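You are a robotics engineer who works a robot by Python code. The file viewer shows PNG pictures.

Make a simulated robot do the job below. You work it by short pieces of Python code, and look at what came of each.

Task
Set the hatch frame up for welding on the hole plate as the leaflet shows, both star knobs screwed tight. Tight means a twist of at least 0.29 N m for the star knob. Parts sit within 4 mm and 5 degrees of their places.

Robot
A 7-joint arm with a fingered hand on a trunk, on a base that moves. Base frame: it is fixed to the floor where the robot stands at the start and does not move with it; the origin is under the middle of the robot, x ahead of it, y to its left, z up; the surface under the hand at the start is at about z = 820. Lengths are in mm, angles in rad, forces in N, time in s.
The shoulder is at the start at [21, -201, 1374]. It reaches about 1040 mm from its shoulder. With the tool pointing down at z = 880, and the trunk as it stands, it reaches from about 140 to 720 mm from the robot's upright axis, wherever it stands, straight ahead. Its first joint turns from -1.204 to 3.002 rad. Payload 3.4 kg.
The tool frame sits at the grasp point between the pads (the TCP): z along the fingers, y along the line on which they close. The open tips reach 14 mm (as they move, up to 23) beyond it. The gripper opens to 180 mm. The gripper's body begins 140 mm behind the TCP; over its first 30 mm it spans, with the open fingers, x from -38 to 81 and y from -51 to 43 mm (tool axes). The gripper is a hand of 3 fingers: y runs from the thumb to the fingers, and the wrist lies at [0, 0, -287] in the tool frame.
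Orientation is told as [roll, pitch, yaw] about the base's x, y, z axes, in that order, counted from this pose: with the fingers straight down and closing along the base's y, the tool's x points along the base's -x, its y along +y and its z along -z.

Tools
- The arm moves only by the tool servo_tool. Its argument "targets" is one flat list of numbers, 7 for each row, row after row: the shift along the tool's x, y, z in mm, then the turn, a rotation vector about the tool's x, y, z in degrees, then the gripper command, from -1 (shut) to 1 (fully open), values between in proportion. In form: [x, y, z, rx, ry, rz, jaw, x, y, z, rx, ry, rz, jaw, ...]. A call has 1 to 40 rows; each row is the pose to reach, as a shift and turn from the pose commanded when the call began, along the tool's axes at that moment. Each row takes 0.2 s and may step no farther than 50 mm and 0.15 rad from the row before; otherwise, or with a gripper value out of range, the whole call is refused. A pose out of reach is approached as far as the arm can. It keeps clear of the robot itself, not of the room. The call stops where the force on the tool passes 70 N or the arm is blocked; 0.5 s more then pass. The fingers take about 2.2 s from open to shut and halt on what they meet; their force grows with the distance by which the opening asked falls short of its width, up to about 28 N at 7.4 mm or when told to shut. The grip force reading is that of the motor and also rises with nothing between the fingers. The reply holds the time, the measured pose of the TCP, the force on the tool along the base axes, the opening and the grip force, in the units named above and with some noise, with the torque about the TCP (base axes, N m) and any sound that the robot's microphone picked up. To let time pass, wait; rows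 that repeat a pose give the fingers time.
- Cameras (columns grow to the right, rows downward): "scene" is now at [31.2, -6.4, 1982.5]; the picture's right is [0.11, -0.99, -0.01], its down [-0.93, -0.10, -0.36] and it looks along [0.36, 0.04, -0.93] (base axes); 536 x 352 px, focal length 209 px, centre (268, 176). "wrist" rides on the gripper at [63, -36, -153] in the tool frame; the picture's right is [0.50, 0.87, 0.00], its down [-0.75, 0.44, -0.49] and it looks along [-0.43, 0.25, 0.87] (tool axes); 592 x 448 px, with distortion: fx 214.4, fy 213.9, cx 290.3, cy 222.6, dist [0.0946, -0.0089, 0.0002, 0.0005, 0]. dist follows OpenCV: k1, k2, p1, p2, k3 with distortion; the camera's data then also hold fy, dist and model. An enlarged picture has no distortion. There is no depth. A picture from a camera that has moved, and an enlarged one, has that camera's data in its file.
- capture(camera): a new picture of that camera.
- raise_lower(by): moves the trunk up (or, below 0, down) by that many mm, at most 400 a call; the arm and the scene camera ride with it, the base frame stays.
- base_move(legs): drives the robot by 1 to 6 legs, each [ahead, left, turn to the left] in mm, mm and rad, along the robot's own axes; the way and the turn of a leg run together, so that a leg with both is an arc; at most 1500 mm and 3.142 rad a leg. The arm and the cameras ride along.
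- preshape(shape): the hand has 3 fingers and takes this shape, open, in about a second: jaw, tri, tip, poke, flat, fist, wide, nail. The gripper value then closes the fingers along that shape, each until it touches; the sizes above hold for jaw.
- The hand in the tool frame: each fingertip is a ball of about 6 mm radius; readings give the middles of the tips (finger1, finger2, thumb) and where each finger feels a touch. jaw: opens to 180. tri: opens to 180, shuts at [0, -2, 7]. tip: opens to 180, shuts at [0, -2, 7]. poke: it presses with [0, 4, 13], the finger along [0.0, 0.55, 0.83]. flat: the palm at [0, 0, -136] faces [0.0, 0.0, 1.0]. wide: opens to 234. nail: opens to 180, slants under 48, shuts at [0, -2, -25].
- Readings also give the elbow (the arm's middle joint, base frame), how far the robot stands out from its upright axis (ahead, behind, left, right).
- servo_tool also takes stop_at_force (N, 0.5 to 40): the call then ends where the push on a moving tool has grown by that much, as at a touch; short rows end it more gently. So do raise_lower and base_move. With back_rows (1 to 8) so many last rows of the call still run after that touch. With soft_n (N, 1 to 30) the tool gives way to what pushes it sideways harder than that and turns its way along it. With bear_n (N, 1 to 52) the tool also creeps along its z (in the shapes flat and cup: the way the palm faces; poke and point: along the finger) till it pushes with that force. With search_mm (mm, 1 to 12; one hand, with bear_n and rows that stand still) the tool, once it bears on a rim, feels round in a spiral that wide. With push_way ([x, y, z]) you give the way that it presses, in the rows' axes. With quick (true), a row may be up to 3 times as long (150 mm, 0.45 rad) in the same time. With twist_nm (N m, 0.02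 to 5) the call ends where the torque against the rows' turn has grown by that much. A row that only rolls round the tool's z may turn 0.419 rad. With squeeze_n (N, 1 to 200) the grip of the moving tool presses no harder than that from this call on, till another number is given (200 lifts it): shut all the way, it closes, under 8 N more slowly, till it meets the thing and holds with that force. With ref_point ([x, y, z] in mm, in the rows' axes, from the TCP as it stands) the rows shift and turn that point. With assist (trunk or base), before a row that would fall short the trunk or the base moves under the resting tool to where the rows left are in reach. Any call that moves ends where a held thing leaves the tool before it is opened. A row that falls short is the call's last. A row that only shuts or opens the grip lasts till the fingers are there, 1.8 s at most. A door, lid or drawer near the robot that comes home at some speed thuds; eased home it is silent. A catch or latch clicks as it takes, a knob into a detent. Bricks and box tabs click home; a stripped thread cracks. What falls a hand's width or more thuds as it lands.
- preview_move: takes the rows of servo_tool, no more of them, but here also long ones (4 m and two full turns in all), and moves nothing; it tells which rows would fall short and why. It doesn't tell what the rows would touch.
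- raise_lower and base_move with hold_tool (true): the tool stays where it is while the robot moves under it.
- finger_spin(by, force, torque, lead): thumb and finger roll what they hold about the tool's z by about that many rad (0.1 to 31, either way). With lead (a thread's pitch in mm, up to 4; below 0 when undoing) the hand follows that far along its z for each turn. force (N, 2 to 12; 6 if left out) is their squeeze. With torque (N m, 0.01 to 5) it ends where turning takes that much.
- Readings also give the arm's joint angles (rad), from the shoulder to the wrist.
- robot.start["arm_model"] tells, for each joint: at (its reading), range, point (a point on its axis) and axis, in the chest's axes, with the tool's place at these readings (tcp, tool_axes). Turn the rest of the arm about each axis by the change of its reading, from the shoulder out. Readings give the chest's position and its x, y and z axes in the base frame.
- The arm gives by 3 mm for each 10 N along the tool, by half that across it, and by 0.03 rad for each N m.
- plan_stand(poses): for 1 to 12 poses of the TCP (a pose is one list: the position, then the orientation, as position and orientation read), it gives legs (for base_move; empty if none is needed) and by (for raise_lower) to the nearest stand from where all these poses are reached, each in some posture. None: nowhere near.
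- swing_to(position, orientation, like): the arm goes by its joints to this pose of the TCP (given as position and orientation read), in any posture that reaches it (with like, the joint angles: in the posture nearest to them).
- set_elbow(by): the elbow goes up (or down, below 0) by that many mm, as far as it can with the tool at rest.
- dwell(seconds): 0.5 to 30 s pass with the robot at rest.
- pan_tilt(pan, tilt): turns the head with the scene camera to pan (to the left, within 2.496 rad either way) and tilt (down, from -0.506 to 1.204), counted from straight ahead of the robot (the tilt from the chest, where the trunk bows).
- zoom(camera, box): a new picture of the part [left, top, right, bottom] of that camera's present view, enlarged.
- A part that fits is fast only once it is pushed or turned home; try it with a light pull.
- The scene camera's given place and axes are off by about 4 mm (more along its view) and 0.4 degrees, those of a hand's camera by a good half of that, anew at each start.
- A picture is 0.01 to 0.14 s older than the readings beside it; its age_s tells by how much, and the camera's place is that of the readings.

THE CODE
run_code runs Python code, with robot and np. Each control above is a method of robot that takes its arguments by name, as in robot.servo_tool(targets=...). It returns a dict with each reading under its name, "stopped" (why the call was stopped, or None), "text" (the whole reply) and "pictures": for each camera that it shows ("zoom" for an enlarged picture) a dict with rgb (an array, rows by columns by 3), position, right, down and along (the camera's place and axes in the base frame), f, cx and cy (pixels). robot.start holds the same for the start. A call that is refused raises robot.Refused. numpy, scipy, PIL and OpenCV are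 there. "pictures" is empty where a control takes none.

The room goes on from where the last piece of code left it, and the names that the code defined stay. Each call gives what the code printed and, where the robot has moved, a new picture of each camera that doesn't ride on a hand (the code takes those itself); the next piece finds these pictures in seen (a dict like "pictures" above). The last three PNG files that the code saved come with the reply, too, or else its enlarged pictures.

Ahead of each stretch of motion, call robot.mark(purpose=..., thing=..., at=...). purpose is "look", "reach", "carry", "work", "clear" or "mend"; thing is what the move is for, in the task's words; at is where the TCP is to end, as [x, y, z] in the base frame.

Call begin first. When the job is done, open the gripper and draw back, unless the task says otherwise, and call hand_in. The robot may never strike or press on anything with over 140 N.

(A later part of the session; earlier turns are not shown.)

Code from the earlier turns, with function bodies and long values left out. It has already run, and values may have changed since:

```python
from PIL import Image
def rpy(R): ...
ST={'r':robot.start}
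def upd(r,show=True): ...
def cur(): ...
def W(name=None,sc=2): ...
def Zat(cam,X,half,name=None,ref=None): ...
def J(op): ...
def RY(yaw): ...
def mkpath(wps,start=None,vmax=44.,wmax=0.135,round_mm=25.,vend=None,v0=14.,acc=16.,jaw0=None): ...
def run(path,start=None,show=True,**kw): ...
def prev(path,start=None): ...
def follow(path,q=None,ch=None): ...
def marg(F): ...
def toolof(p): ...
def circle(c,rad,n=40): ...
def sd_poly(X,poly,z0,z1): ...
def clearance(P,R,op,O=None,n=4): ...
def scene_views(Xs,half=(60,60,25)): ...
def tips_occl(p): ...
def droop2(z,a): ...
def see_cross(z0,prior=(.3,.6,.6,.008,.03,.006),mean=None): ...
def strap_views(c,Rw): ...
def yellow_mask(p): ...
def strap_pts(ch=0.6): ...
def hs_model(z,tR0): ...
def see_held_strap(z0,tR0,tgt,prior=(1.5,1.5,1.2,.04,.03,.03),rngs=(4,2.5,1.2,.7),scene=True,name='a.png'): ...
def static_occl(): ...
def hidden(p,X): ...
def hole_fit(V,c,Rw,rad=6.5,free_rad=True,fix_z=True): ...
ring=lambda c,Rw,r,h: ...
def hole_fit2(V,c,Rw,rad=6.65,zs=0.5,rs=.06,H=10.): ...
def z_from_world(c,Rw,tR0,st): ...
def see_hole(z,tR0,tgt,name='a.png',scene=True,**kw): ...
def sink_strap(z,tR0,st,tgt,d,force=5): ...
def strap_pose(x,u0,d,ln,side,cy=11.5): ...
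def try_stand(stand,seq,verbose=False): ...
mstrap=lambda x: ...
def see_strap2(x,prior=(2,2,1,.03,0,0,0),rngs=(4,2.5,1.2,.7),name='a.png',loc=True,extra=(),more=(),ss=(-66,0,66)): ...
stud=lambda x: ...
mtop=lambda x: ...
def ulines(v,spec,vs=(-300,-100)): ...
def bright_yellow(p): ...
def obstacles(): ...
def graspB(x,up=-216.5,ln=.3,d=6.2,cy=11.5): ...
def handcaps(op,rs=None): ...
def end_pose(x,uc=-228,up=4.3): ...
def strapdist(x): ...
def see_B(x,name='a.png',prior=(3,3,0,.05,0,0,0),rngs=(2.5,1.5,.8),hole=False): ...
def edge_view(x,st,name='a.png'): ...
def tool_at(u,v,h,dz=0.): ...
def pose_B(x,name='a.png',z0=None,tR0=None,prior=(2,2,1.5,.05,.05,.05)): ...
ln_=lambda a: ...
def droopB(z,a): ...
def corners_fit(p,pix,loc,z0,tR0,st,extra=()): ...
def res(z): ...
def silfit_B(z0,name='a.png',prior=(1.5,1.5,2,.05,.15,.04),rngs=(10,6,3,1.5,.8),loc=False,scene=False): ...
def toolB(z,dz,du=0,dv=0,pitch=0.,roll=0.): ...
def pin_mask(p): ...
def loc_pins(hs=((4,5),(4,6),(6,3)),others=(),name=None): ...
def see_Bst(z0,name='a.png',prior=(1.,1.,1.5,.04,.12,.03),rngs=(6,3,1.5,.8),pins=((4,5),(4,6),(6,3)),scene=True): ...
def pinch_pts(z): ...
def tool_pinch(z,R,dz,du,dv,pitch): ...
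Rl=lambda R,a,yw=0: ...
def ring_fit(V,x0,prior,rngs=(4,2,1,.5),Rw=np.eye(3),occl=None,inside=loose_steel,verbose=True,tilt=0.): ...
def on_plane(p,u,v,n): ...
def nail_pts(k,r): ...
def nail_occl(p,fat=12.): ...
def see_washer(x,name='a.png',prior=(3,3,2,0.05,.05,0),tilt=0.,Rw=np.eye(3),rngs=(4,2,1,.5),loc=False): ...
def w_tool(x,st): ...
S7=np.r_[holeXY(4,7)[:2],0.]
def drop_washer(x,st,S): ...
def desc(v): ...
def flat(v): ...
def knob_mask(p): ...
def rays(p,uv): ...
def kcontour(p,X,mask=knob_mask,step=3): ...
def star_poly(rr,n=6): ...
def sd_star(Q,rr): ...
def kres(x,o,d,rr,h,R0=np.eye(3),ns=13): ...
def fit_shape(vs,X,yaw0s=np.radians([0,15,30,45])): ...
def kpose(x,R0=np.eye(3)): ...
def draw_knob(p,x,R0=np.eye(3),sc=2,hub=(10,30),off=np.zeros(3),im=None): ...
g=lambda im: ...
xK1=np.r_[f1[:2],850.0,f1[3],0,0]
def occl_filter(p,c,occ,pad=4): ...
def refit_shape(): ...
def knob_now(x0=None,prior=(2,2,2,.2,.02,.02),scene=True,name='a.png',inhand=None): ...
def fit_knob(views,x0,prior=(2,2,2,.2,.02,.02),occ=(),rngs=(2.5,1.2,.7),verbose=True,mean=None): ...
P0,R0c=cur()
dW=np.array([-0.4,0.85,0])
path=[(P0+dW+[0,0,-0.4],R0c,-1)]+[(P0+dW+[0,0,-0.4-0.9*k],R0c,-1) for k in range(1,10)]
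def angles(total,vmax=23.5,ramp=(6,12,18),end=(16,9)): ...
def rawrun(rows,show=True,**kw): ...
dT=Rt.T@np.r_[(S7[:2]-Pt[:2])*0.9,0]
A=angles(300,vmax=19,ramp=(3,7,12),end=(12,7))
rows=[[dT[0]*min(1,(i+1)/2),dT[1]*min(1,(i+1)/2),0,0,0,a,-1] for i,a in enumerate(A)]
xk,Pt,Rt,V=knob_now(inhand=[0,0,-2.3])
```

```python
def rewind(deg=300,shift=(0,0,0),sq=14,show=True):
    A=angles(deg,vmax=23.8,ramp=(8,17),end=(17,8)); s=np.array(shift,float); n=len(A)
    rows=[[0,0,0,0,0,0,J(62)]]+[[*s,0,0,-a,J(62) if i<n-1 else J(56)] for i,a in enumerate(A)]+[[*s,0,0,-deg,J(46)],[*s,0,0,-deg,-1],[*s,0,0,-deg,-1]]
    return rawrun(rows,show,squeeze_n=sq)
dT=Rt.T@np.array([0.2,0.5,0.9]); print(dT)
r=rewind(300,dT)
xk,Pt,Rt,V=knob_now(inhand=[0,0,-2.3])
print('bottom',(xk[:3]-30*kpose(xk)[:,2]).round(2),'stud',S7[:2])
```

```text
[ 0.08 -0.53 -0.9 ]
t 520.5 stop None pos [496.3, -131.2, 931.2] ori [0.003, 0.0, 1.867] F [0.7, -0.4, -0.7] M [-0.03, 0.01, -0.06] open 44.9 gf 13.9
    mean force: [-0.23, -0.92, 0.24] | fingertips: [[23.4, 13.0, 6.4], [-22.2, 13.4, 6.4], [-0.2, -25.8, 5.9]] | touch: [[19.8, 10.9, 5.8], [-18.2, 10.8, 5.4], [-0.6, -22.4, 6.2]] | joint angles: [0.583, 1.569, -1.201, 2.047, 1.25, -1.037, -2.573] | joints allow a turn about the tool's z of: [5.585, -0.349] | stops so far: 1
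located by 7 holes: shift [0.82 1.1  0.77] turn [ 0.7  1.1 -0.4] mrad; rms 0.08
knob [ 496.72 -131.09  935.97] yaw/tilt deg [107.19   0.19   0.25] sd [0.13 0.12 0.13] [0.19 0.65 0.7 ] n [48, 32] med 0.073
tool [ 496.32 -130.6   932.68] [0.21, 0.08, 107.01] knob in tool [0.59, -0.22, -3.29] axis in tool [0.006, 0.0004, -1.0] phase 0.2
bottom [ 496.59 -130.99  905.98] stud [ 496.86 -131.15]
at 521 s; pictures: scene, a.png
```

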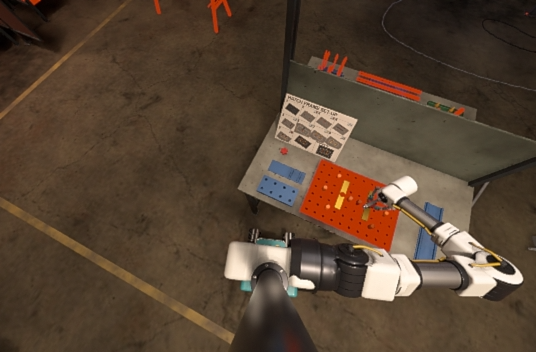

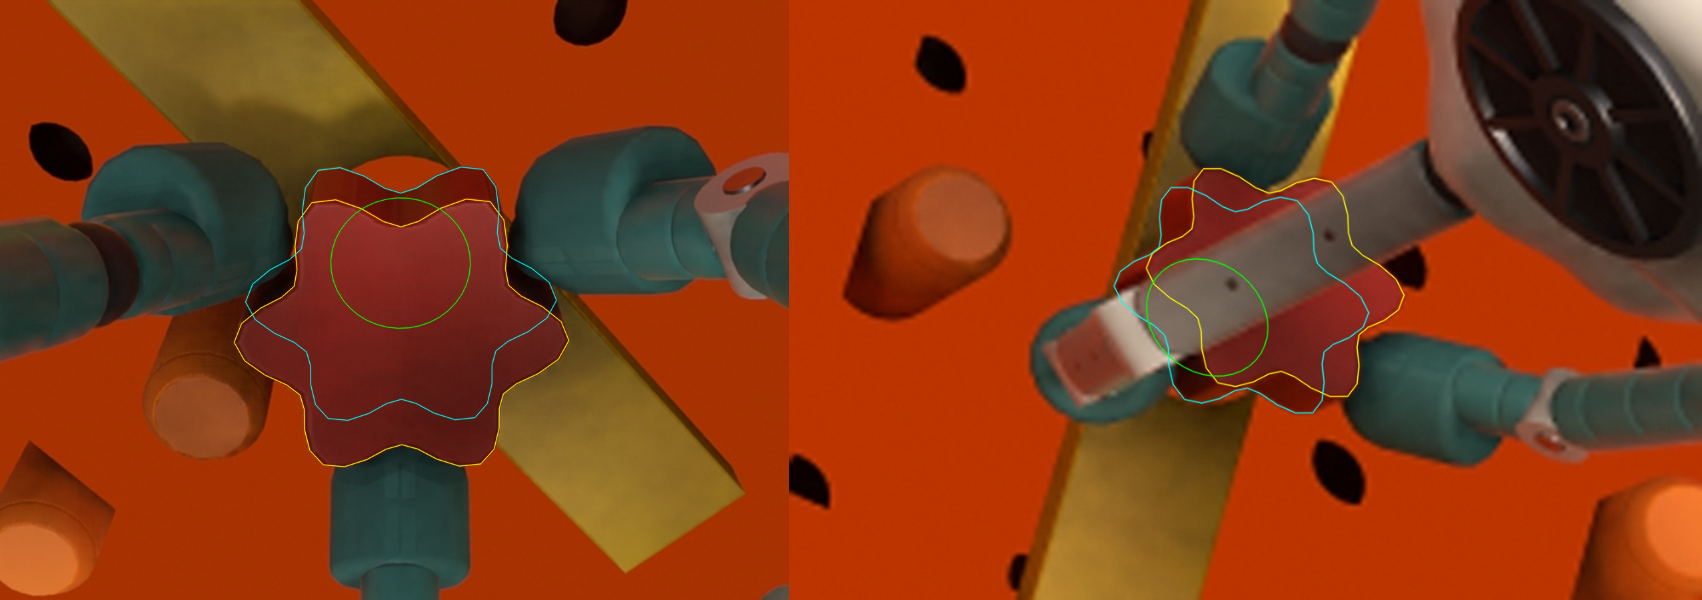

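```python
def stroke(deg=300,bear=2,tw=0.15,vmax=23.5,ramp=(7,15),end=(16,8),show=True):
    A=angles(deg,vmax=vmax,ramp=ramp,end=end); return rawrun([[0,0,0,0,0,a,-1] for a in A],show,bear_n=bear,twist_nm=tw)
def report(inh=-2.6,name=None):
    global xk,Pt,Rt,V
    xk,Pt,Rt,V=knob_now(inhand=[0,-0.4,inh],name=name); print('bottom',(xk[:3]-30*kpose(xk)[:,2]).round(2),'elbow',ST['r']['elbow'])
def recentre(S,want=-2.2,extra=0.6):
    k=Rt.T@(xk[:3]-Pt); d=np.r_[(S[:2]-Pt[:2])*0.5,np.clip(want-k[2],-1.5,2.5)+extra]; return Rt.T@d
r=stroke(); report()
if r['stopped'] is None:
    dT=recentre(S7); print(dT); r=rewind(300,dT); report()
    if r['stopped'] is None:
        r=stroke(); report(name='a.png')
```

```text
t 524.4 stop None pos [496.2, -128.9, 930.6] ori [0.002, -0.002, 2.916] F [-1.9, 0.2, 1.0] M [-0.01, 0.02, 0.03] open 44.3 gf 14.1
    fingertips: [[22.2, 13.9, 6.2], [-22.2, 13.4, 6.4], [0.3, -25.2, 6.1]] | touch: [[18.6, 12.1, 5.2], [-19.4, 11.3, 6.0], [0.4, -21.0, 6.1]] | joint angles: [0.464, 1.566, -1.084, 2.044, 1.246, -1.033, 2.662] | joints allow a turn about the tool's z of: [0.349, -5.585] | stops so far: 1
located by 7 holes: shift [1.   0.37 0.37] turn [ 0.1 -0.3 -1.3] mrad; rms 0.07
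knob [ 496.69 -130.9   934.43] yaw/tilt deg [167.82  -0.19  -0.35] sd [0.11 0.09 0.13] [0.25 0.53 0.8 ] n [45, 34] med 0.1
tool [ 496.71 -130.69  931.31] [0.12, -0.08, 167.2] knob in tool [0.03, 0.22, -3.12] axis in tool [-0.0081, 0.0001, -1.0] phase 0.6
bottom [ 496.88 -131.    904.43] elbow [223.2, -288.0, 1409.9]
[ 0.12  0.21 -1.52]
t 530.2 stop None pos [497.5, -128.3, 931.8] ori [-0.004, -0.005, 1.866] F [0.5, -0.1, -0.6] M [-0.05, 0.02, 0.02] open 43.7 gf 13.4
    mean force: [-0.4, -0.28, 0.29] | fingertips: [[23.1, 14.2, 6.2], [-22.2, 13.4, 6.4], [0.3, -25.2, 6.1]] | touch: [[19.7, 11.7, 5.8], [-18.7, 11.4, 5.4], [-1.0, -21.9, 6.2]] | joint angles: [0.377, 1.574, -1.0, 2.047, 1.25, -1.023, -2.571] | joints allow a turn about the tool's z of: [5.585, -0.349] | stops so far: 1
located by 10 holes: shift [-0.3   0.43 -0.16] turn [0.8 1.5 0.7] mrad; rms 0.07
knob [ 497.15 -130.46  934.37] yaw/tilt deg [105.7   -0.11  -0.2 ] sd [0.17 0.15 0.16] [0.3  0.81 0.86] n [30, 25] med 0.208
tool [ 496.93 -130.31  932.64] [-0.15, -0.11, 106.91] knob in tool [0.21, -0.17, -1.73] axis in tool [-0.0048, 0.0003, -1.0] phase -1.2
bottom [ 497.26 -130.52  904.37] elbow [221.2, -287.4, 1416.7]
t 534.2 stop None pos [497.2, -130.2, 929.1] ori [0.0, -0.004, 2.92] F [-2.1, -0.7, 0.7] M [-0.03, 0.0, 0.06] open 44.1 gf 14.2
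    fingertips: [[21.2, 14.0, 5.8], [-23.0, 12.9, 6.3], [0.3, -25.2, 6.1]] | touch: [[18.3, 12.1, 5.5], [-19.9, 11.2, 5.6], [1.2, -20.7, 5.5]] | joint angles: [0.302, 1.566, -0.922, 2.04, 1.251, -1.031, 2.653] | joints allow a turn about the tool's z of: [0.349, -5.585] | stops so far: 1
located by 8 holes: shift [-0.08 -0.11 -0.09] turn [ 1.3  1.  -1.1] mrad; rms 0.08
knob [ 496.75 -131.15  932.93] yaw/tilt deg [167.97  -0.17  -0.13] sd [0.12 0.08 0.14] [0.27 0.54 0.82] n [46, 35] med 0.1
tool [ 497.08 -130.65  930.98] [-0.18, -0.2, 167.37] knob in tool [-0.21, 0.56, -1.96] axis in tool [-0.0064, -0.0055, -1.0] phase 0.6
bottom [ 496.82 -131.24  902.93] elbow [226.9, -288.3, 1413.0]
at 534 s; pictures: scene, a.png
```

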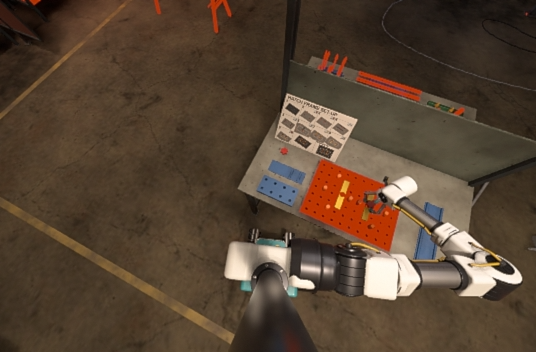

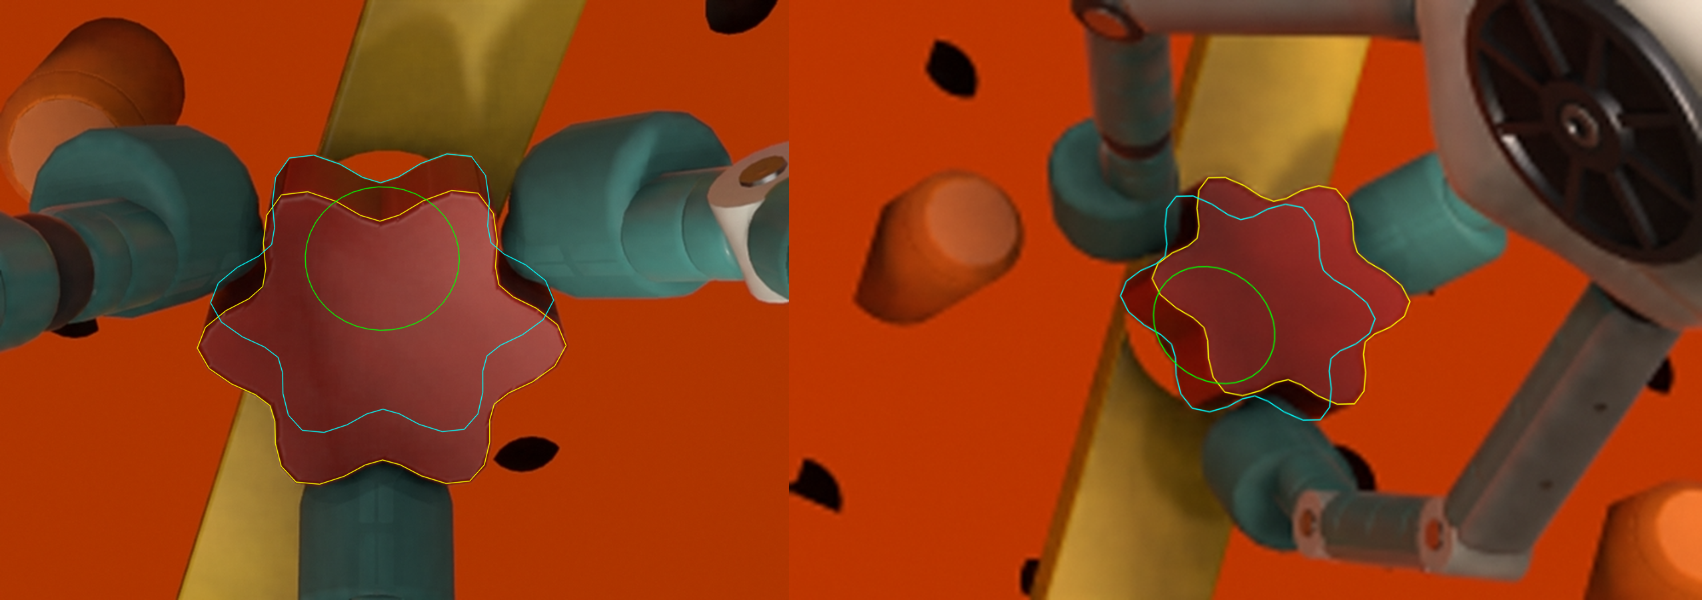

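```python
dT=recentre(S7); print(dT); r=rewind(300,dT)
if r['stopped'] is None:
    r=stroke(); report()
    if r['stopped'] is None:
        dT=recentre(S7); print(dT); r=rewind(300,dT,sq=18); report(name='a.png')
```

```text
[-0.05  0.27 -0.36]
t 539.9 stop None pos [496.2, -131.3, 930.4] ori [-0.002, 0.001, 1.865] F [-0.3, 0.6, 0.3] M [0.0, 0.0, 0.03] open 43.0 gf 14.1
    mean force: [-0.16, -0.11, -0.02] | fingertips: [[23.6, 13.0, 6.3], [-22.1, 12.7, 5.5], [0.3, -25.2, 6.1]] | touch: [[19.7, 10.8, 6.2], [-19.0, 11.2, 5.8], [0.1, -21.5, 6.4]] | joint angles: [0.25, 1.569, -0.873, 2.046, 1.244, -1.028, -2.569] | joints allow a turn about the tool's z of: [5.585, -0.349] | stops so far: 1
t 543.9 stop None pos [497.0, -130.8, 930.2] ori [-0.001, 0.0, 2.91] F [0.2, -1.3, 2.6] M [-0.05, -0.03, 0.04] open 43.0 gf 14.2
    fingertips: [[23.6, 13.0, 6.3], [-22.1, 12.7, 5.5], [0.3, -25.2, 6.1]] | touch: [[19.9, 11.0, 5.5], [-18.7, 11.1, 5.7], [0.5, -22.3, 5.2]] | joint angles: [0.195, 1.564, -0.819, 2.042, 1.244, -1.031, 2.665] | joints allow a turn about the tool's z of: [0.349, -5.585] | stops so far: 1
located by 8 holes: shift [ 0.37 -0.07 -0.84] turn [ 0.6  0.1 -1.9] mrad; rms 0.08
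knob [ 496.71 -131.08  931.48] yaw/tilt deg [168.67  -0.03  -0.14] sd [0.12 0.09 0.14] [0.27 0.55 0.83] n [47, 40] med 0.114
tool [ 496.5  -130.73  929.58] [-0.01, -0.06, 166.88] knob in tool [0.28, 0.3, -1.9] axis in tool [-0.0035, -0.0001, -1.0] phase 1.8
bottom [ 496.78 -131.1   901.48] elbow [227.2, -288.0, 1410.5]
[ 0.22  0.17 -0.3 ]
t 550.1 stop None pos [499.3, -130.2, 927.4] ori [-0.005, -0.004, 1.864] F [3.0, 1.5, -0.3] M [0.0, 0.04, 0.05] open 41.7 gf 17.9
    mean force: [1.24, 0.29, -0.2] | fingertips: [[23.4, 14.4, 7.4], [-22.0, 11.7, 5.3], [-0.2, -24.2, 5.8]] | touch: [[19.8, 12.0, 6.6], [-19.3, 11.8, 6.0], [0.1, -20.0, 5.8]] | joint angles: [0.169, 1.566, -0.798, 2.042, 1.239, -1.021, -2.569] | joints allow a turn about the tool's z of: [5.585, -0.349] | stops so far: 1
located by 7 holes: shift [1.45 0.15 0.5 ] turn [1.2 0.6 0.2] mrad; rms 0.08
knob [ 496.86 -130.96  931.59] yaw/tilt deg [107.48   0.13  -0.26] sd [0.13 0.15 0.15] [0.25 0.73 0.73] n [35, 28] med 0.136
tool [ 497.58 -129.78  928.2 ] [-0.14, -0.11, 106.89] knob in tool [0.92, 1.03, -3.39] axis in tool [-0.0011, 0.0027, -1.0] phase 0.6
bottom [ 496.99 -130.9   901.59] elbow [224.4, -288.7, 1411.8]
at 550 s; pictures: scene, a.png
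```

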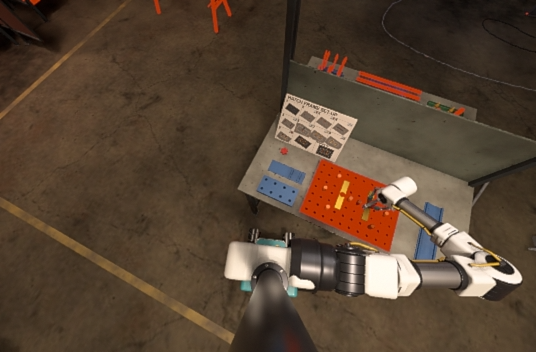

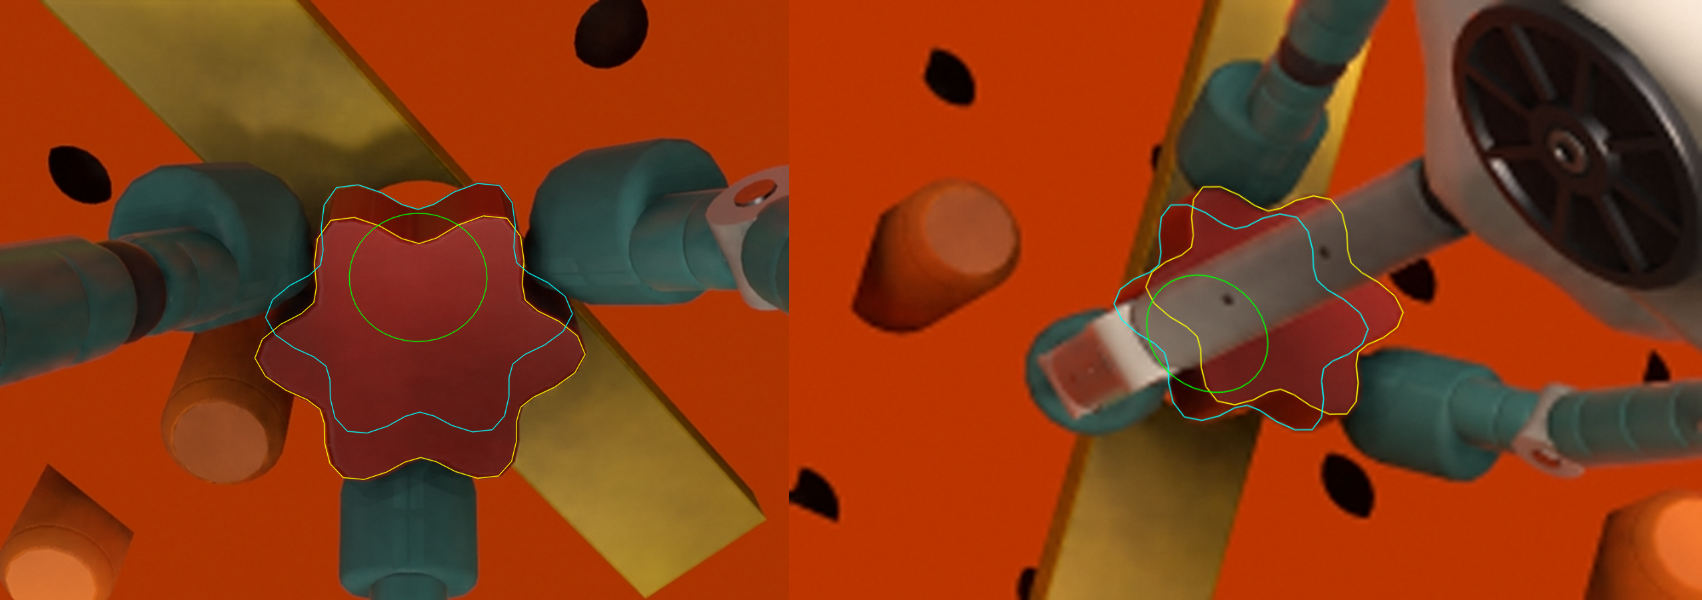

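```python
steps=[4,8,16,22,22,22,20,16,12]+[9]*17+[5]; A=np.cumsum(steps); print(A[-1],len(A))
rows=[[0.7*min(1,(i+1)/2),0.9*min(1,(i+1)/2),0,0,0,a,-1] for i,a in enumerate(A)]
r=rawrun(rows,bear_n=2,twist_nm=0.15); report(-3.2,'a.png')
```

```text
300 27
t 556.0 stop stopped in row 26: the torque grew by the amount asked; the commanded pose is now the measured one pos [496.4, -129.7, 925.9] ori [-0.006, 0.001, -3.085] F [-1.8, -0.8, 0.4] M [0.0, 0.0, 0.1] open 41.7 gf 18.0
    fingertips: [[24.3, 13.2, 5.5], [-22.0, 11.7, 5.3], [-0.2, -25.0, 6.3]] | touch: [[20.9, 11.1, 5.9], [-18.8, 10.1, 6.7], [-0.5, -21.1, 7.5]] | joint angles: [0.126, 1.562, -0.757, 2.037, 1.243, -1.021, 2.374] | joints allow a turn about the tool's z of: [0.524, -5.236] | stops so far: 1 | stopped in row 26: the torque grew by the amount asked; the commanded pose is now the measured one
located by 6 holes: shift [ 0.36 -0.23 -0.04] turn [ 0.8 -5.7  3.1] mrad; rms 0.1
knob [ 496.66 -131.12  930.03] yaw/tilt deg [-173.95   -0.06   -0.33] sd [0.12 0.1  0.16] [0.27 0.53 0.84] n [46, 34] med 0.095
tool [ 495.77 -130.86  926.68] [-0.36, -0.08, -176.81] knob in tool [0.87, 0.29, -3.35] axis in tool [-0.007, -0.0077, -0.9999] phase 2.9
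bottom [ 496.83 -131.15  900.03] elbow [225.1, -288.3, 1409.8]
at 556 s; pictures: scene, a.png
```

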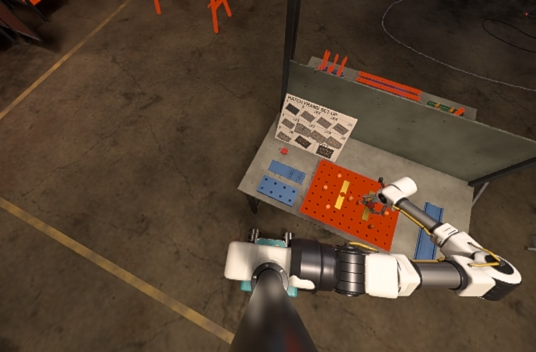

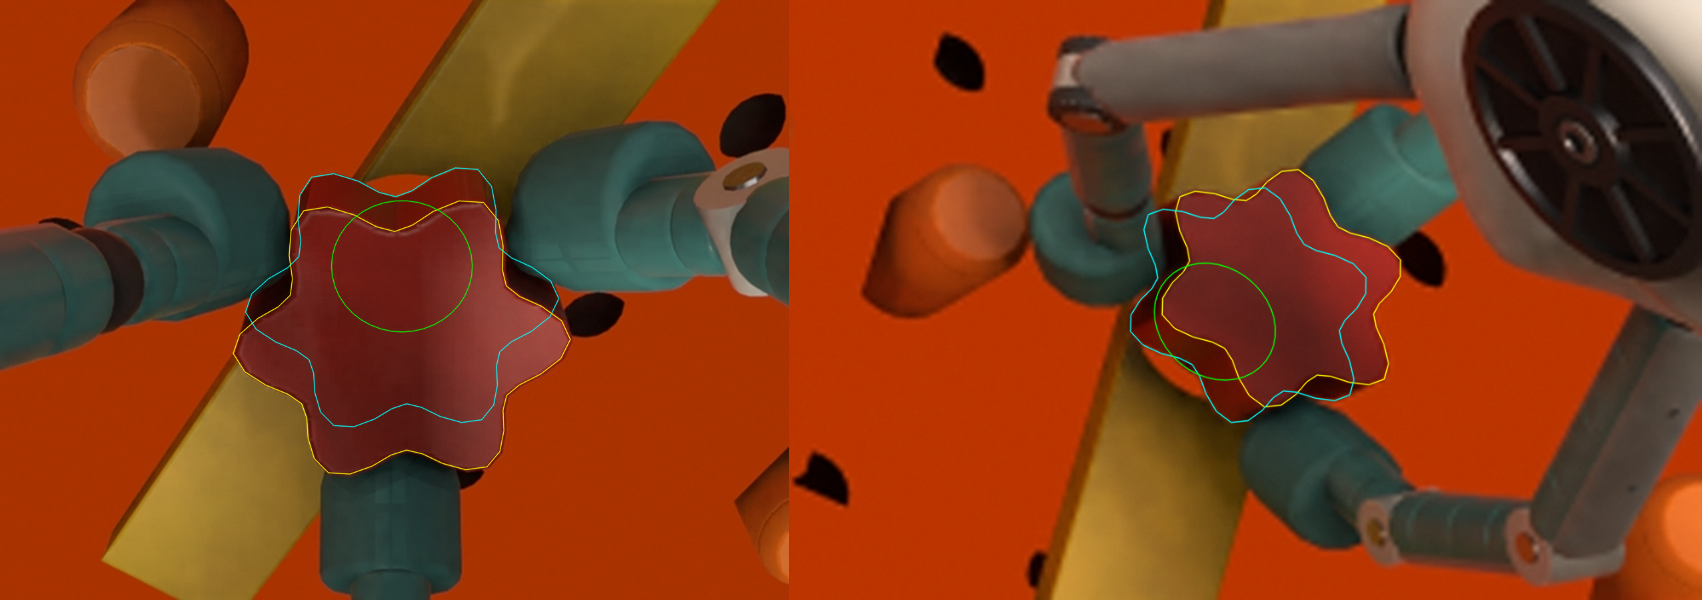

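```python
A=np.cumsum([2]*13); rows=[[0,0,0,0,0,a,-1] for a in A]
r=rawrun(rows,twist_nm=0.34,squeeze_n=24); print(r['text'])
report(-3.2,'a.png')
```

```text
t 559.3 stop stopped in row 8: the torque grew by the amount asked; the commanded pose is now the measured one pos [496.1, -129.9, 925.7] ori [-0.006, 0.004, 2.991] F [-0.3, 1.2, 1.5] M [0.07, 0.0, 0.39] open 41.6 gf 23.5
    fingertips: [[24.0, 12.1, 6.3], [-22.1, 10.9, 5.6], [-0.2, -25.0, 6.3]] | touch: [[21.5, 10.9, 5.2], [-18.9, 9.6, 5.6], [0.7, -21.0, 7.3]] | joint angles: [0.12, 1.567, -0.759, 2.04, 1.237, -1.009, 2.588] | joints allow a turn about the tool's z of: [0.349, -5.585] | stops so far: 1 | stopped in row 8: the torque grew by the amount asked; the commanded pose is now the measured one
t: 559.3
position: [496.1, -129.9, 925.7]
orientation: [-0.006, 0.004, 2.991]
contact_force: [-0.3, 1.2, 1.5]
wrist_torque: [0.07, 0.0, 0.39]
opening: 41.6
gripper_force: 23.5
shape: jaw
fingertips: [[24.0, 12.1, 6.3], [-22.1, 10.9, 5.6], [-0.2, -25.0, 6.3]]
touch: [[21.5, 10.9, 5.2], [-18.9, 9.6, 5.6], [0.7, -21.0, 7.3]]
joint angles: [0.12, 1.567, -0.759, 2.04, 1.237, -1.009, 2.588]
elbow: [226.4, -290.0, 1413.0]
joints allow a turn about the tool's z of: [0.349, -5.585]
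trunk travel left (down, up): [-539.0, 3.0]
robot x, y, heading: [11.0, 256.5, 0.298]
stands out: [449.0, 291.0, 264.0, 663.0]
chest position: [13.6, 251.1, 1433.6]
chest axes: [[0.9561, 0.2931, -0.0006], [-0.2931, 0.9561, 0.0057], [0.0022, -0.0053, 1.0]]
head pan, tilt: [0.105, 1.201]
stops so far: 1
stopped in row 8: the torque grew by the amount asked; the commanded pose is now the measured one
located by 6 holes: shift [ 0.62 -0.41  0.91] turn [ 0.2 -1.3  0.5] mrad; rms 0.09
knob [ 496.55 -130.94  930.13] yaw/tilt deg [176.46  -0.62  -0.78] sd [0.12 0.1  0.14] [0.28 0.52 0.9 ] n [47, 34] med 0.108
tool [ 495.28 -130.86  926.3 ] [-0.3, 0.25, 171.4] knob in tool [1.29, -0.14, -3.82] axis in tool [-0.0106, -0.0139, -0.9998] phase 5.1
bottom [ 496.96 -131.26  900.14] elbow [226.4, -290.0, 1413.0]
at 559 s; pictures: scene, a.png
```

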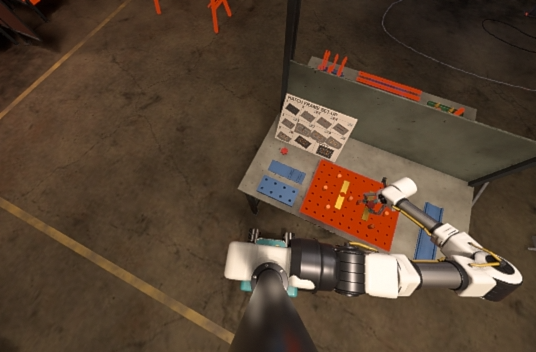

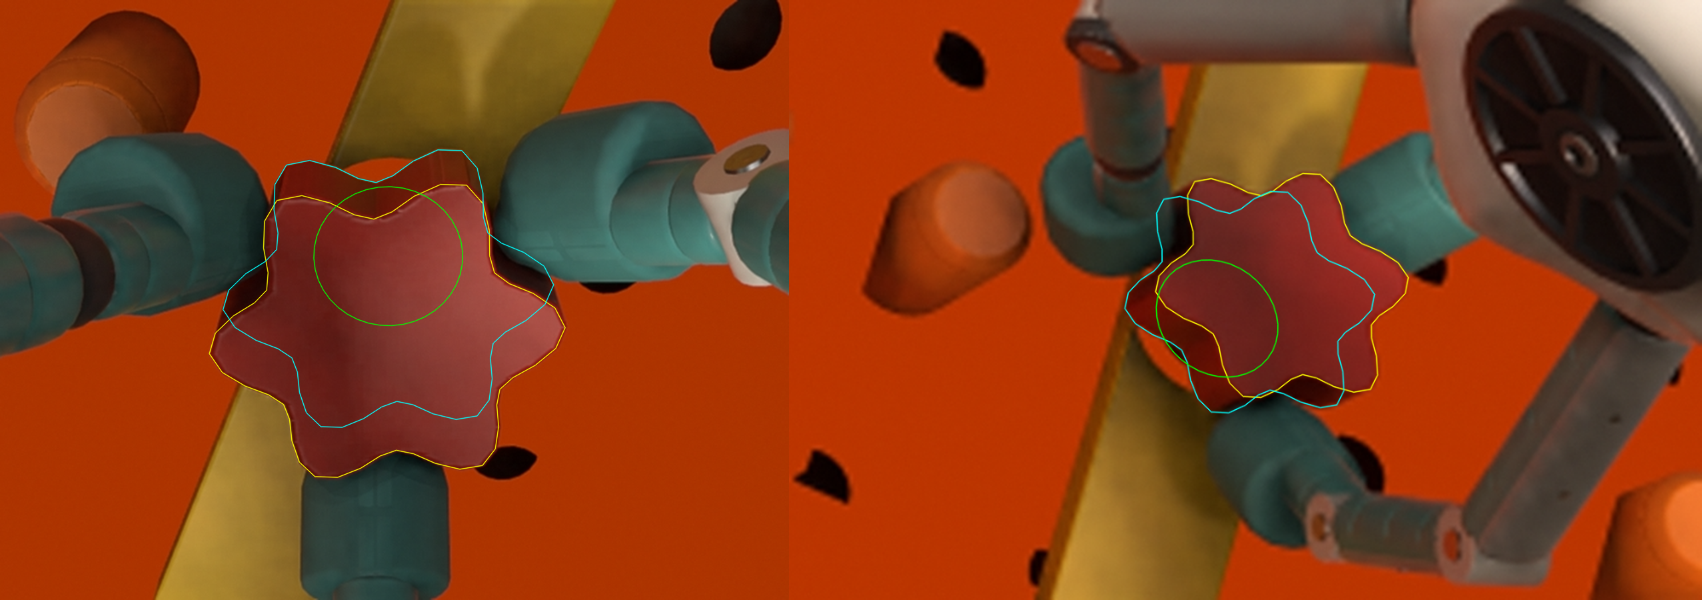

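```python
r=robot.capture(camera='wrist'); print([k for k in r.keys()]); print(r['text'][:600])
```

```text
['stopped', 'text', 'taken', 'pictures']
taken
at 559 s; pictures: none, as the robot has not moved
```

```python
rows=[[0,0,0,0,0,a,-1] for a in (1.2,2.4,3.6,4.5)]
r=rawrun(rows,twist_nm=0.16)
report(-3.5,'a.png')
```

```text
t 560.5 stop None pos [496.1, -129.8, 925.7] ori [-0.005, 0.003, 2.925] F [0.5, 1.6, 0.2] M [0.05, -0.02, 0.57] open 41.7 gf 24.0
    fingertips: [[24.0, 12.1, 6.3], [-22.1, 10.9, 5.6], [-0.2, -25.0, 6.3]] | touch: [[21.3, 11.3, 6.4], [-19.0, 10.5, 6.5], [0.5, -21.8, 6.8]] | joint angles: [0.119, 1.567, -0.759, 2.042, 1.234, -1.009, 2.656] | joints allow a turn about the tool's z of: [0.349, -5.585] | stops so far: 1
located by 5 holes: shift [ 0.49  0.59 -0.37] turn [ 0.3 -0.9 -0.4] mrad; rms 0.07
knob [ 496.58 -130.96  930.1 ] yaw/tilt deg [173.24  -0.67  -0.7 ] sd [0.11 0.09 0.15] [0.25 0.5  0.8 ] n [48, 38] med 0.127
tool [ 495.47 -130.78  926.62] [-0.31, 0.17, 167.67] knob in tool [1.13, -0.08, -3.47] axis in tool [-0.0115, -0.0142, -0.9998] phase 5.6
bottom [ 496.95 -131.31  900.1 ] elbow [226.4, -290.0, 1413.0]
at 560 s; pictures: scene, a.png
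```

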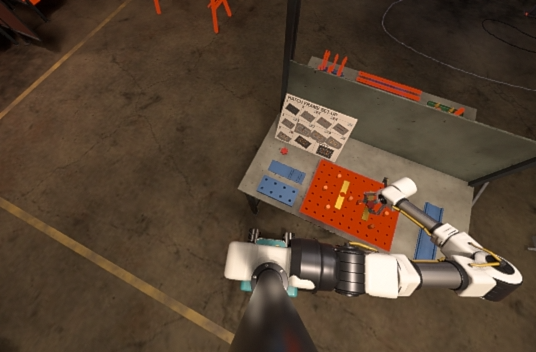

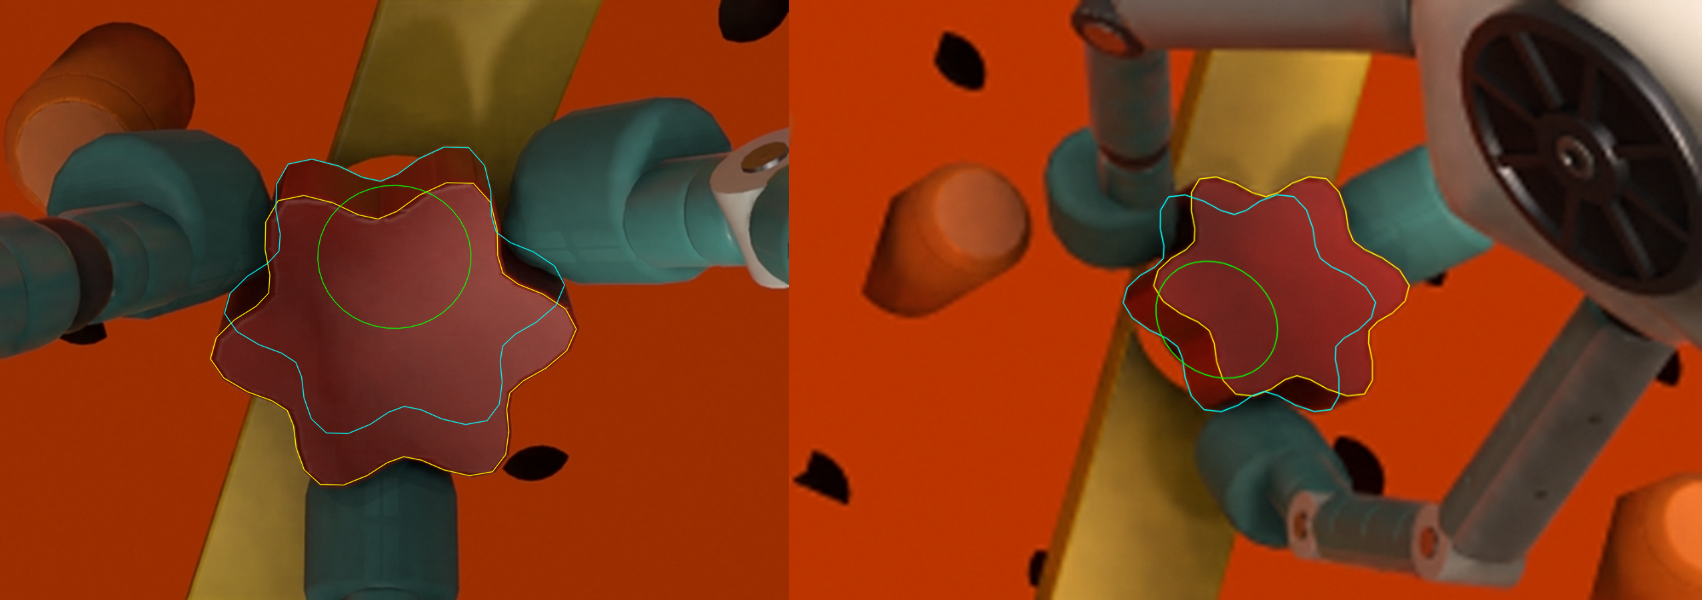

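```python
xKA=xk.copy()
P0,R0c=cur(); y0=rpy(R0c)[2]-2*np.pi; O=obstacles(); O.pop('k2'); O['knobA']=lambda X:sd_poly(X,circle([*S7[:2],0],25,13)[:-1,:2],900,930)
def plan_to_K1(yk):
    Ry=lambda s:RY(y0+(yk-y0)*s); Ph=np.r_[xK1[:2],xK1[2]+30]
    wps=[(np.r_[P0[:2],962],Ry(0.02),J(64)),(np.r_[P0[:2]+[20,120],975],Ry(0.3),None),(np.r_[P0[:2]+[70,330],965],Ry(0.66),None),(np.r_[xK1[:2]+[-14,-50],925],Ry(0.93),J(62)),(Ph,Ry(1),J(62))]
    return mkpath(wps,round_mm=30,jaw0=J(62),v0=10)
for yk in (xK1[3],xK1[3]+np.pi/3):
    path=plan_to_K1(yk); F=follow(path); print(np.degrees(yk),len(path),F[-1].round(2),marg(F).round(2))
    print([min(clearance(P,R,(j+1)*90,O,1).items(),key=lambda kv:kv[1]) for P,R,j in path][::2])
    print(clearance(xK1[:3]-[0,0,2],RY(yk),62,O,5))
    if len(path)<=40: prev(path)
```

```text
3.884019535003909 29 [   1.14    0.12   -1.56    0.93    1.25   -1.29   -0.49    0.    427.83  160.14 1275.48] [1.29 0.53 1.   0.38 1.56 0.45 0.41]
[('knobA', 10.2), ('knobA', 21.9), ('knobA', 26.7), ('stud4', 50.0), ('stud4', 47.8), ('stud4', 52.9), ('pin42', 58.2), ('pin42', 53.4), ('pin42', 59.3), ('pin42', 83.8), ('plate', 85.4), ('leaf', 81.2), ('leaf', 60.2), ('k1', 33.0), ('k1', 18.3)]
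{'k1': 4.6, 'bench': 14.8, 'leaf': 22.9, 'tray': 39.6, 'block': 139.8}
29 rows: every row is in reach
fingertips at the last pose, as now bent (base frame): [[640.0, 437.0, 872.0], [686.0, 438.0, 872.0], [666.0, 401.0, 872.0]]
63.8840195350039 36 [   1.16    0.13   -1.6     0.94    1.28   -1.27   -1.53    0.    430.08  160.18 1280.43] [1.29 0.53 0.96 0.37 1.55 0.48 0.42]
[('knobA', 10.4), ('knobA', 21.5), ('knobA', 23.5), ('knobA', 30.0), ('stud4', 52.4), ('stud4', 50.0), ('stud4', 47.9), ('stud4', 54.2), ('pin23', 58.1), ('pin42', 53.4), ('pin42', 55.6), ('pin42', 72.0), ('plate', 81.0), ('plate', 85.2), ('k1', 90.4), ('k1', 65.6), ('k1', 42.6), ('k1', 21.3)]
{'k1': 4.3, 'bench': 14.8, 'leaf': 18.8, 'tray': 42.8, 'block': 145.5}
36 rows: every row is in reach
fingertips at the last pose, as now bent (base frame): [[643.0, 410.0, 872.0], [665.0, 450.0, 872.0], [687.0, 414.0, 872.0]]
at 560 s; pictures: scene
```

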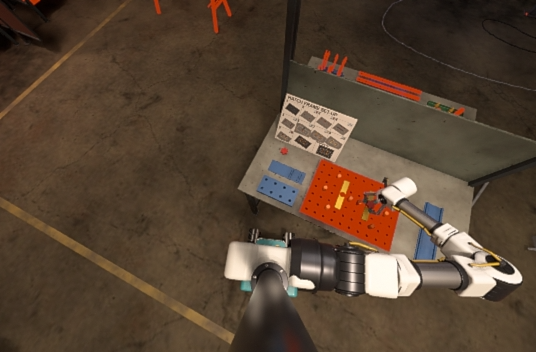

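```python
robot.mark(purpose='clear',thing='star knob',at=[float(P0[0]),float(P0[1]),950.])
r=rawrun([[0,0,0,0,0,-1,J(62)]])
report(-3.5,'a.png'); print('knob phase after release',np.degrees(xk[3])%60, 'before',np.degrees(xKA[3])%60)
P0,R0c=cur(); y0=rpy(R0c)[2]-2*np.pi
path=plan_to_K1(xK1[3])
robot.mark(purpose='reach',thing='star knob',at=[float(xK1[0]),float(xK1[1]),float(xK1[2]-2)])
run(path)
w=W('w.png')
v=Zat('wrist',xK1[:3]-[0,0,8],[42,42,20]); x=fit_knob([v],xK1,prior=(3,3,2,.2,1e-4,1e-4),rngs=(5,2.5,1.2,.7),occ=tips_occl(v)); Pt,Rt=toolof(v); print('knob in tool',(Rt.T@(x[:3]-Pt)).round(2),np.degrees(x[3]-rpy(Rt)[2]))
Image.fromarray(draw_knob(v,x)).save('b.png')
```

```text
t 561.2 stop None pos [496.0, -130.1, 926.1] ori [-0.005, 0.002, 2.927] F [0.0, 0.1, -0.1] M [0.04, 0.01, 0.06] open 47.3 gf 0.0
    fingertips: [[26.7, 12.8, 7.0], [-23.9, 13.4, 5.4], [0.3, -28.3, 6.8]] | joint angles: [0.12, 1.569, -0.757, 2.042, 1.239, -1.009, 2.651] | joints allow a turn about the tool's z of: [0.349, -5.585] | stops so far: 1
located by 6 holes: shift [ 0.71 -0.19  1.01] turn [ 0.1 -0.   0.1] mrad; rms 0.07
knob [ 496.61 -131.03  930.16] yaw/tilt deg [173.83  -0.22  -1.03] sd [0.11 0.09 0.14] [0.25 0.51 0.78] n [55, 44] med 0.13
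tool [ 496.03 -131.23  926.45] [-0.32, 0.1, 167.63] knob in tool [0.53, -0.34, -3.7] axis in tool [-0.0165, -0.0056, -0.9998] phase 6.2
bottom [ 497.14 -131.15  900.16] elbow [226.1, -285.4, 1410.5]
knob phase after release 53.833410483788214 before 53.24464225352017
t 567.9 stop None pos [656.5, 429.5, 877.0] ori [0.002, -0.002, 0.069] F [0.1, 0.5, 0.3] M [0.01, 0.0, 0.01] open 63.4 gf 0.0
    fingertips: [[32.8, 17.5, 7.0], [-33.0, 19.2, 6.6], [-0.1, -38.3, 7.4]] | joint angles: [1.047, 0.106, -1.346, 0.932, 1.051, -1.384, -0.527] | joints allow a turn about the tool's z of: [3.84, -2.443] | stops so far: 1
knob [656.09 429.25 849.53] yaw/tilt deg [ 3.89 -0.   -0.  ] sd [0.14 0.1  0.39] [0.21 0.01 0.01] n [96] med 0.037
knob in tool [ 2.01 -0.71 28.17] -0.14389686283732045
at 568 s; pictures: scene, a.png, w.png, b.png
```

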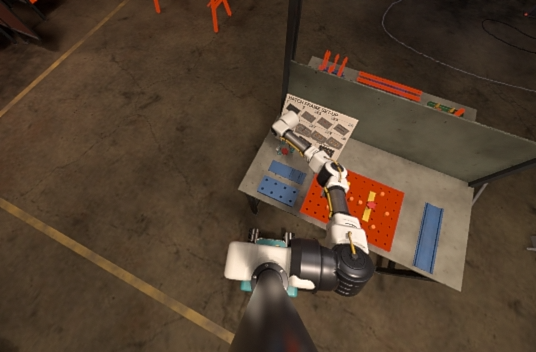

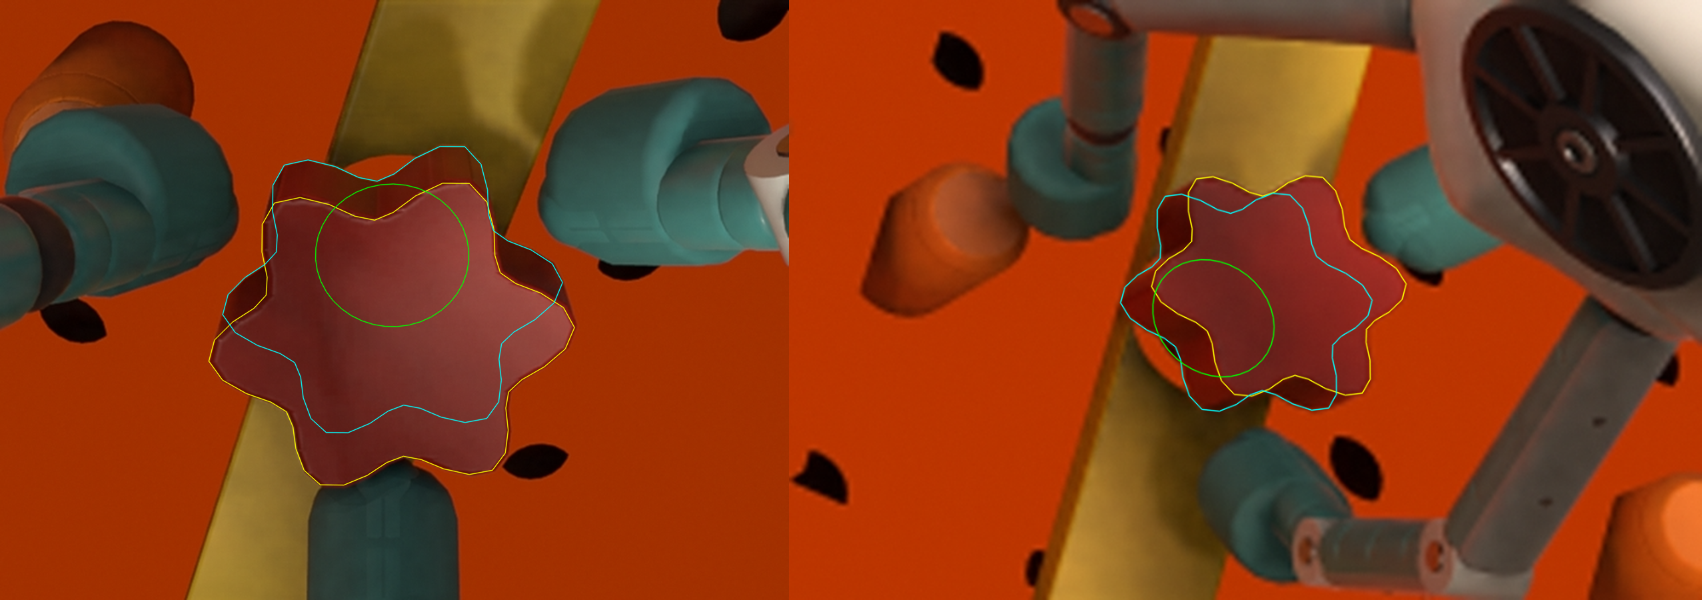

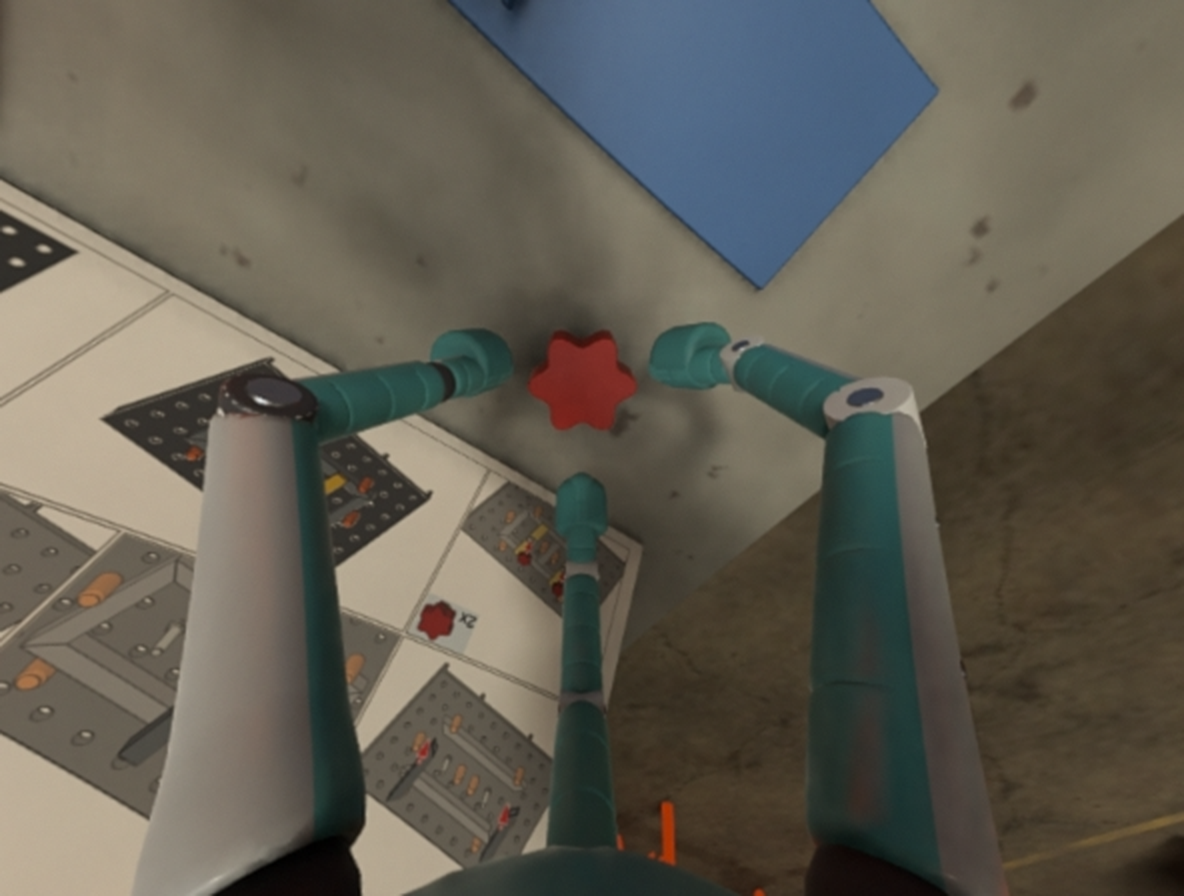

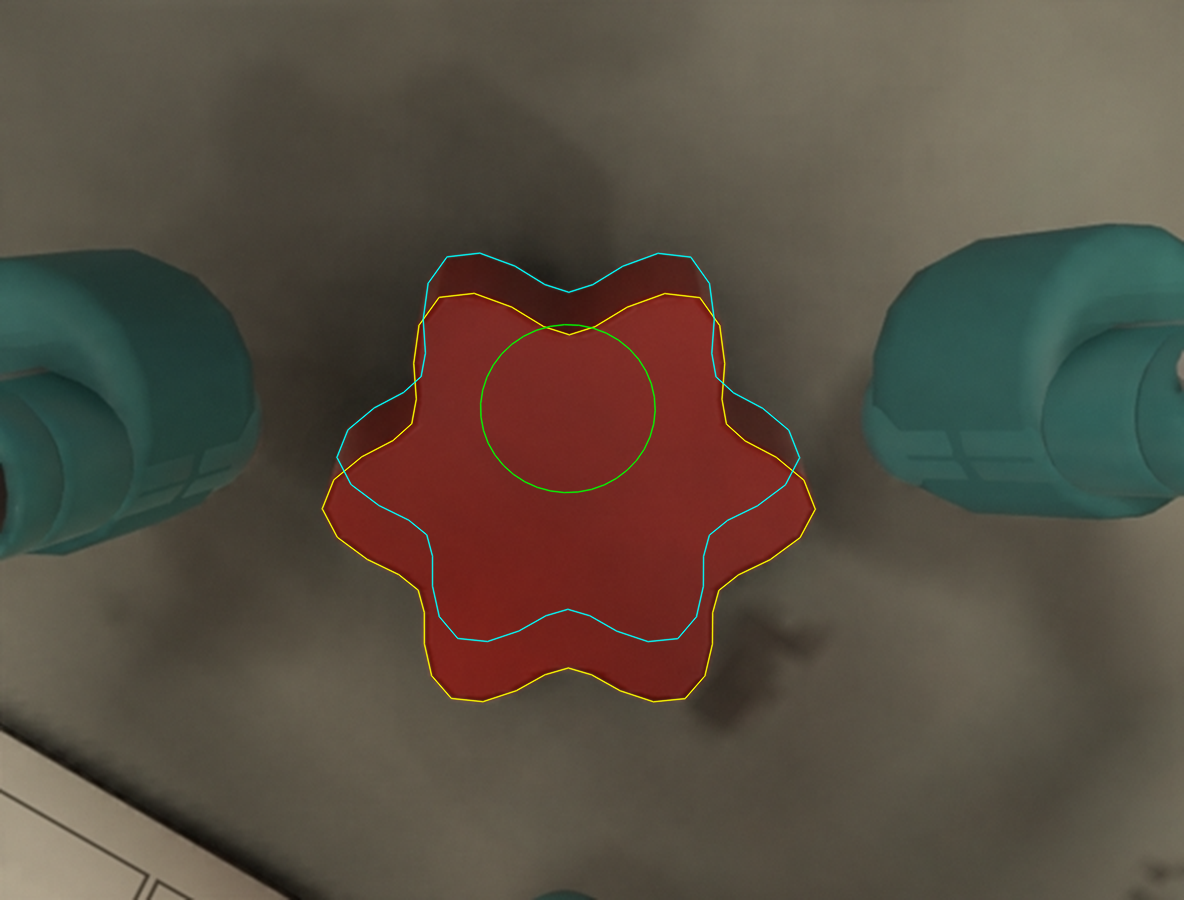

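```python
sv=scene_views([xKA[:3]-[0,0,12]],half=(45,45,25)); xa=fit_knob(sv,np.r_[S7[:2],930.1,xKA[3],0,0],prior=(.5,.5,.5,.2,1e-3,1e-3)); print('first knob phase',np.degrees(xa[3])%60)
d=Rt.T@(x[:3]-Pt); P0,R0c=cur(); lat=np.array([d[0]-0.1,d[1]+0.5,0])*0.95
path=mkpath([(P0+R0c@(lat+[0,0,14]),None,J(58)),(P0+R0c@(lat+[0,0,d[2]+1.8]),None,J(50))],vmax=12,v0=8,vend=4,round_mm=6)
run(path)
v2=Zat('wrist',x[:3]-[0,0,8],[42,42,20]); x2=fit_knob([v2],x,prior=(3,3,2,.2,1e-4,1e-4),rngs=(4,2.5,1.2,.7),occ=tips_occl(v2)); Pt2,Rt2=toolof(v2); print('knob in tool',(Rt2.T@(x2[:3]-Pt2)).round(2))
Image.fromarray(draw_knob(v2,x2)).save('a.png')
```

```text
knob [ 496.67 -130.85  929.89] yaw/tilt deg [173.77   0.     0.  ] sd [0.19 0.17 0.43] [0.25 0.06 0.06] n [89] med 0.112
first knob phase 53.77256509894943
t 569.0 stop None pos [654.7, 429.2, 846.9] ori [0.002, -0.004, 0.069] F [0.4, 0.7, -0.1] M [-0.01, -0.01, 0.01] open 49.9 gf 0.0
    fingertips: [[28.4, 16.6, 6.9], [-26.8, 16.6, 7.2], [0.2, -31.4, 6.7]] | joint angles: [1.019, 0.066, -1.358, 0.836, 1.04, -1.323, -0.565] | joints allow a turn about the tool's z of: [3.84, -2.443] | stops so far: 1
knob [657.9  431.37 850.92] yaw/tilt deg [-0.61 -0.   -0.  ] sd [0.32 0.38 1.  ] [0.5  0.01 0.01] n [14] med 0.148
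knob in tool [-5.43  1.62 -4.04]
at 569 s; pictures: scene, a.png
```

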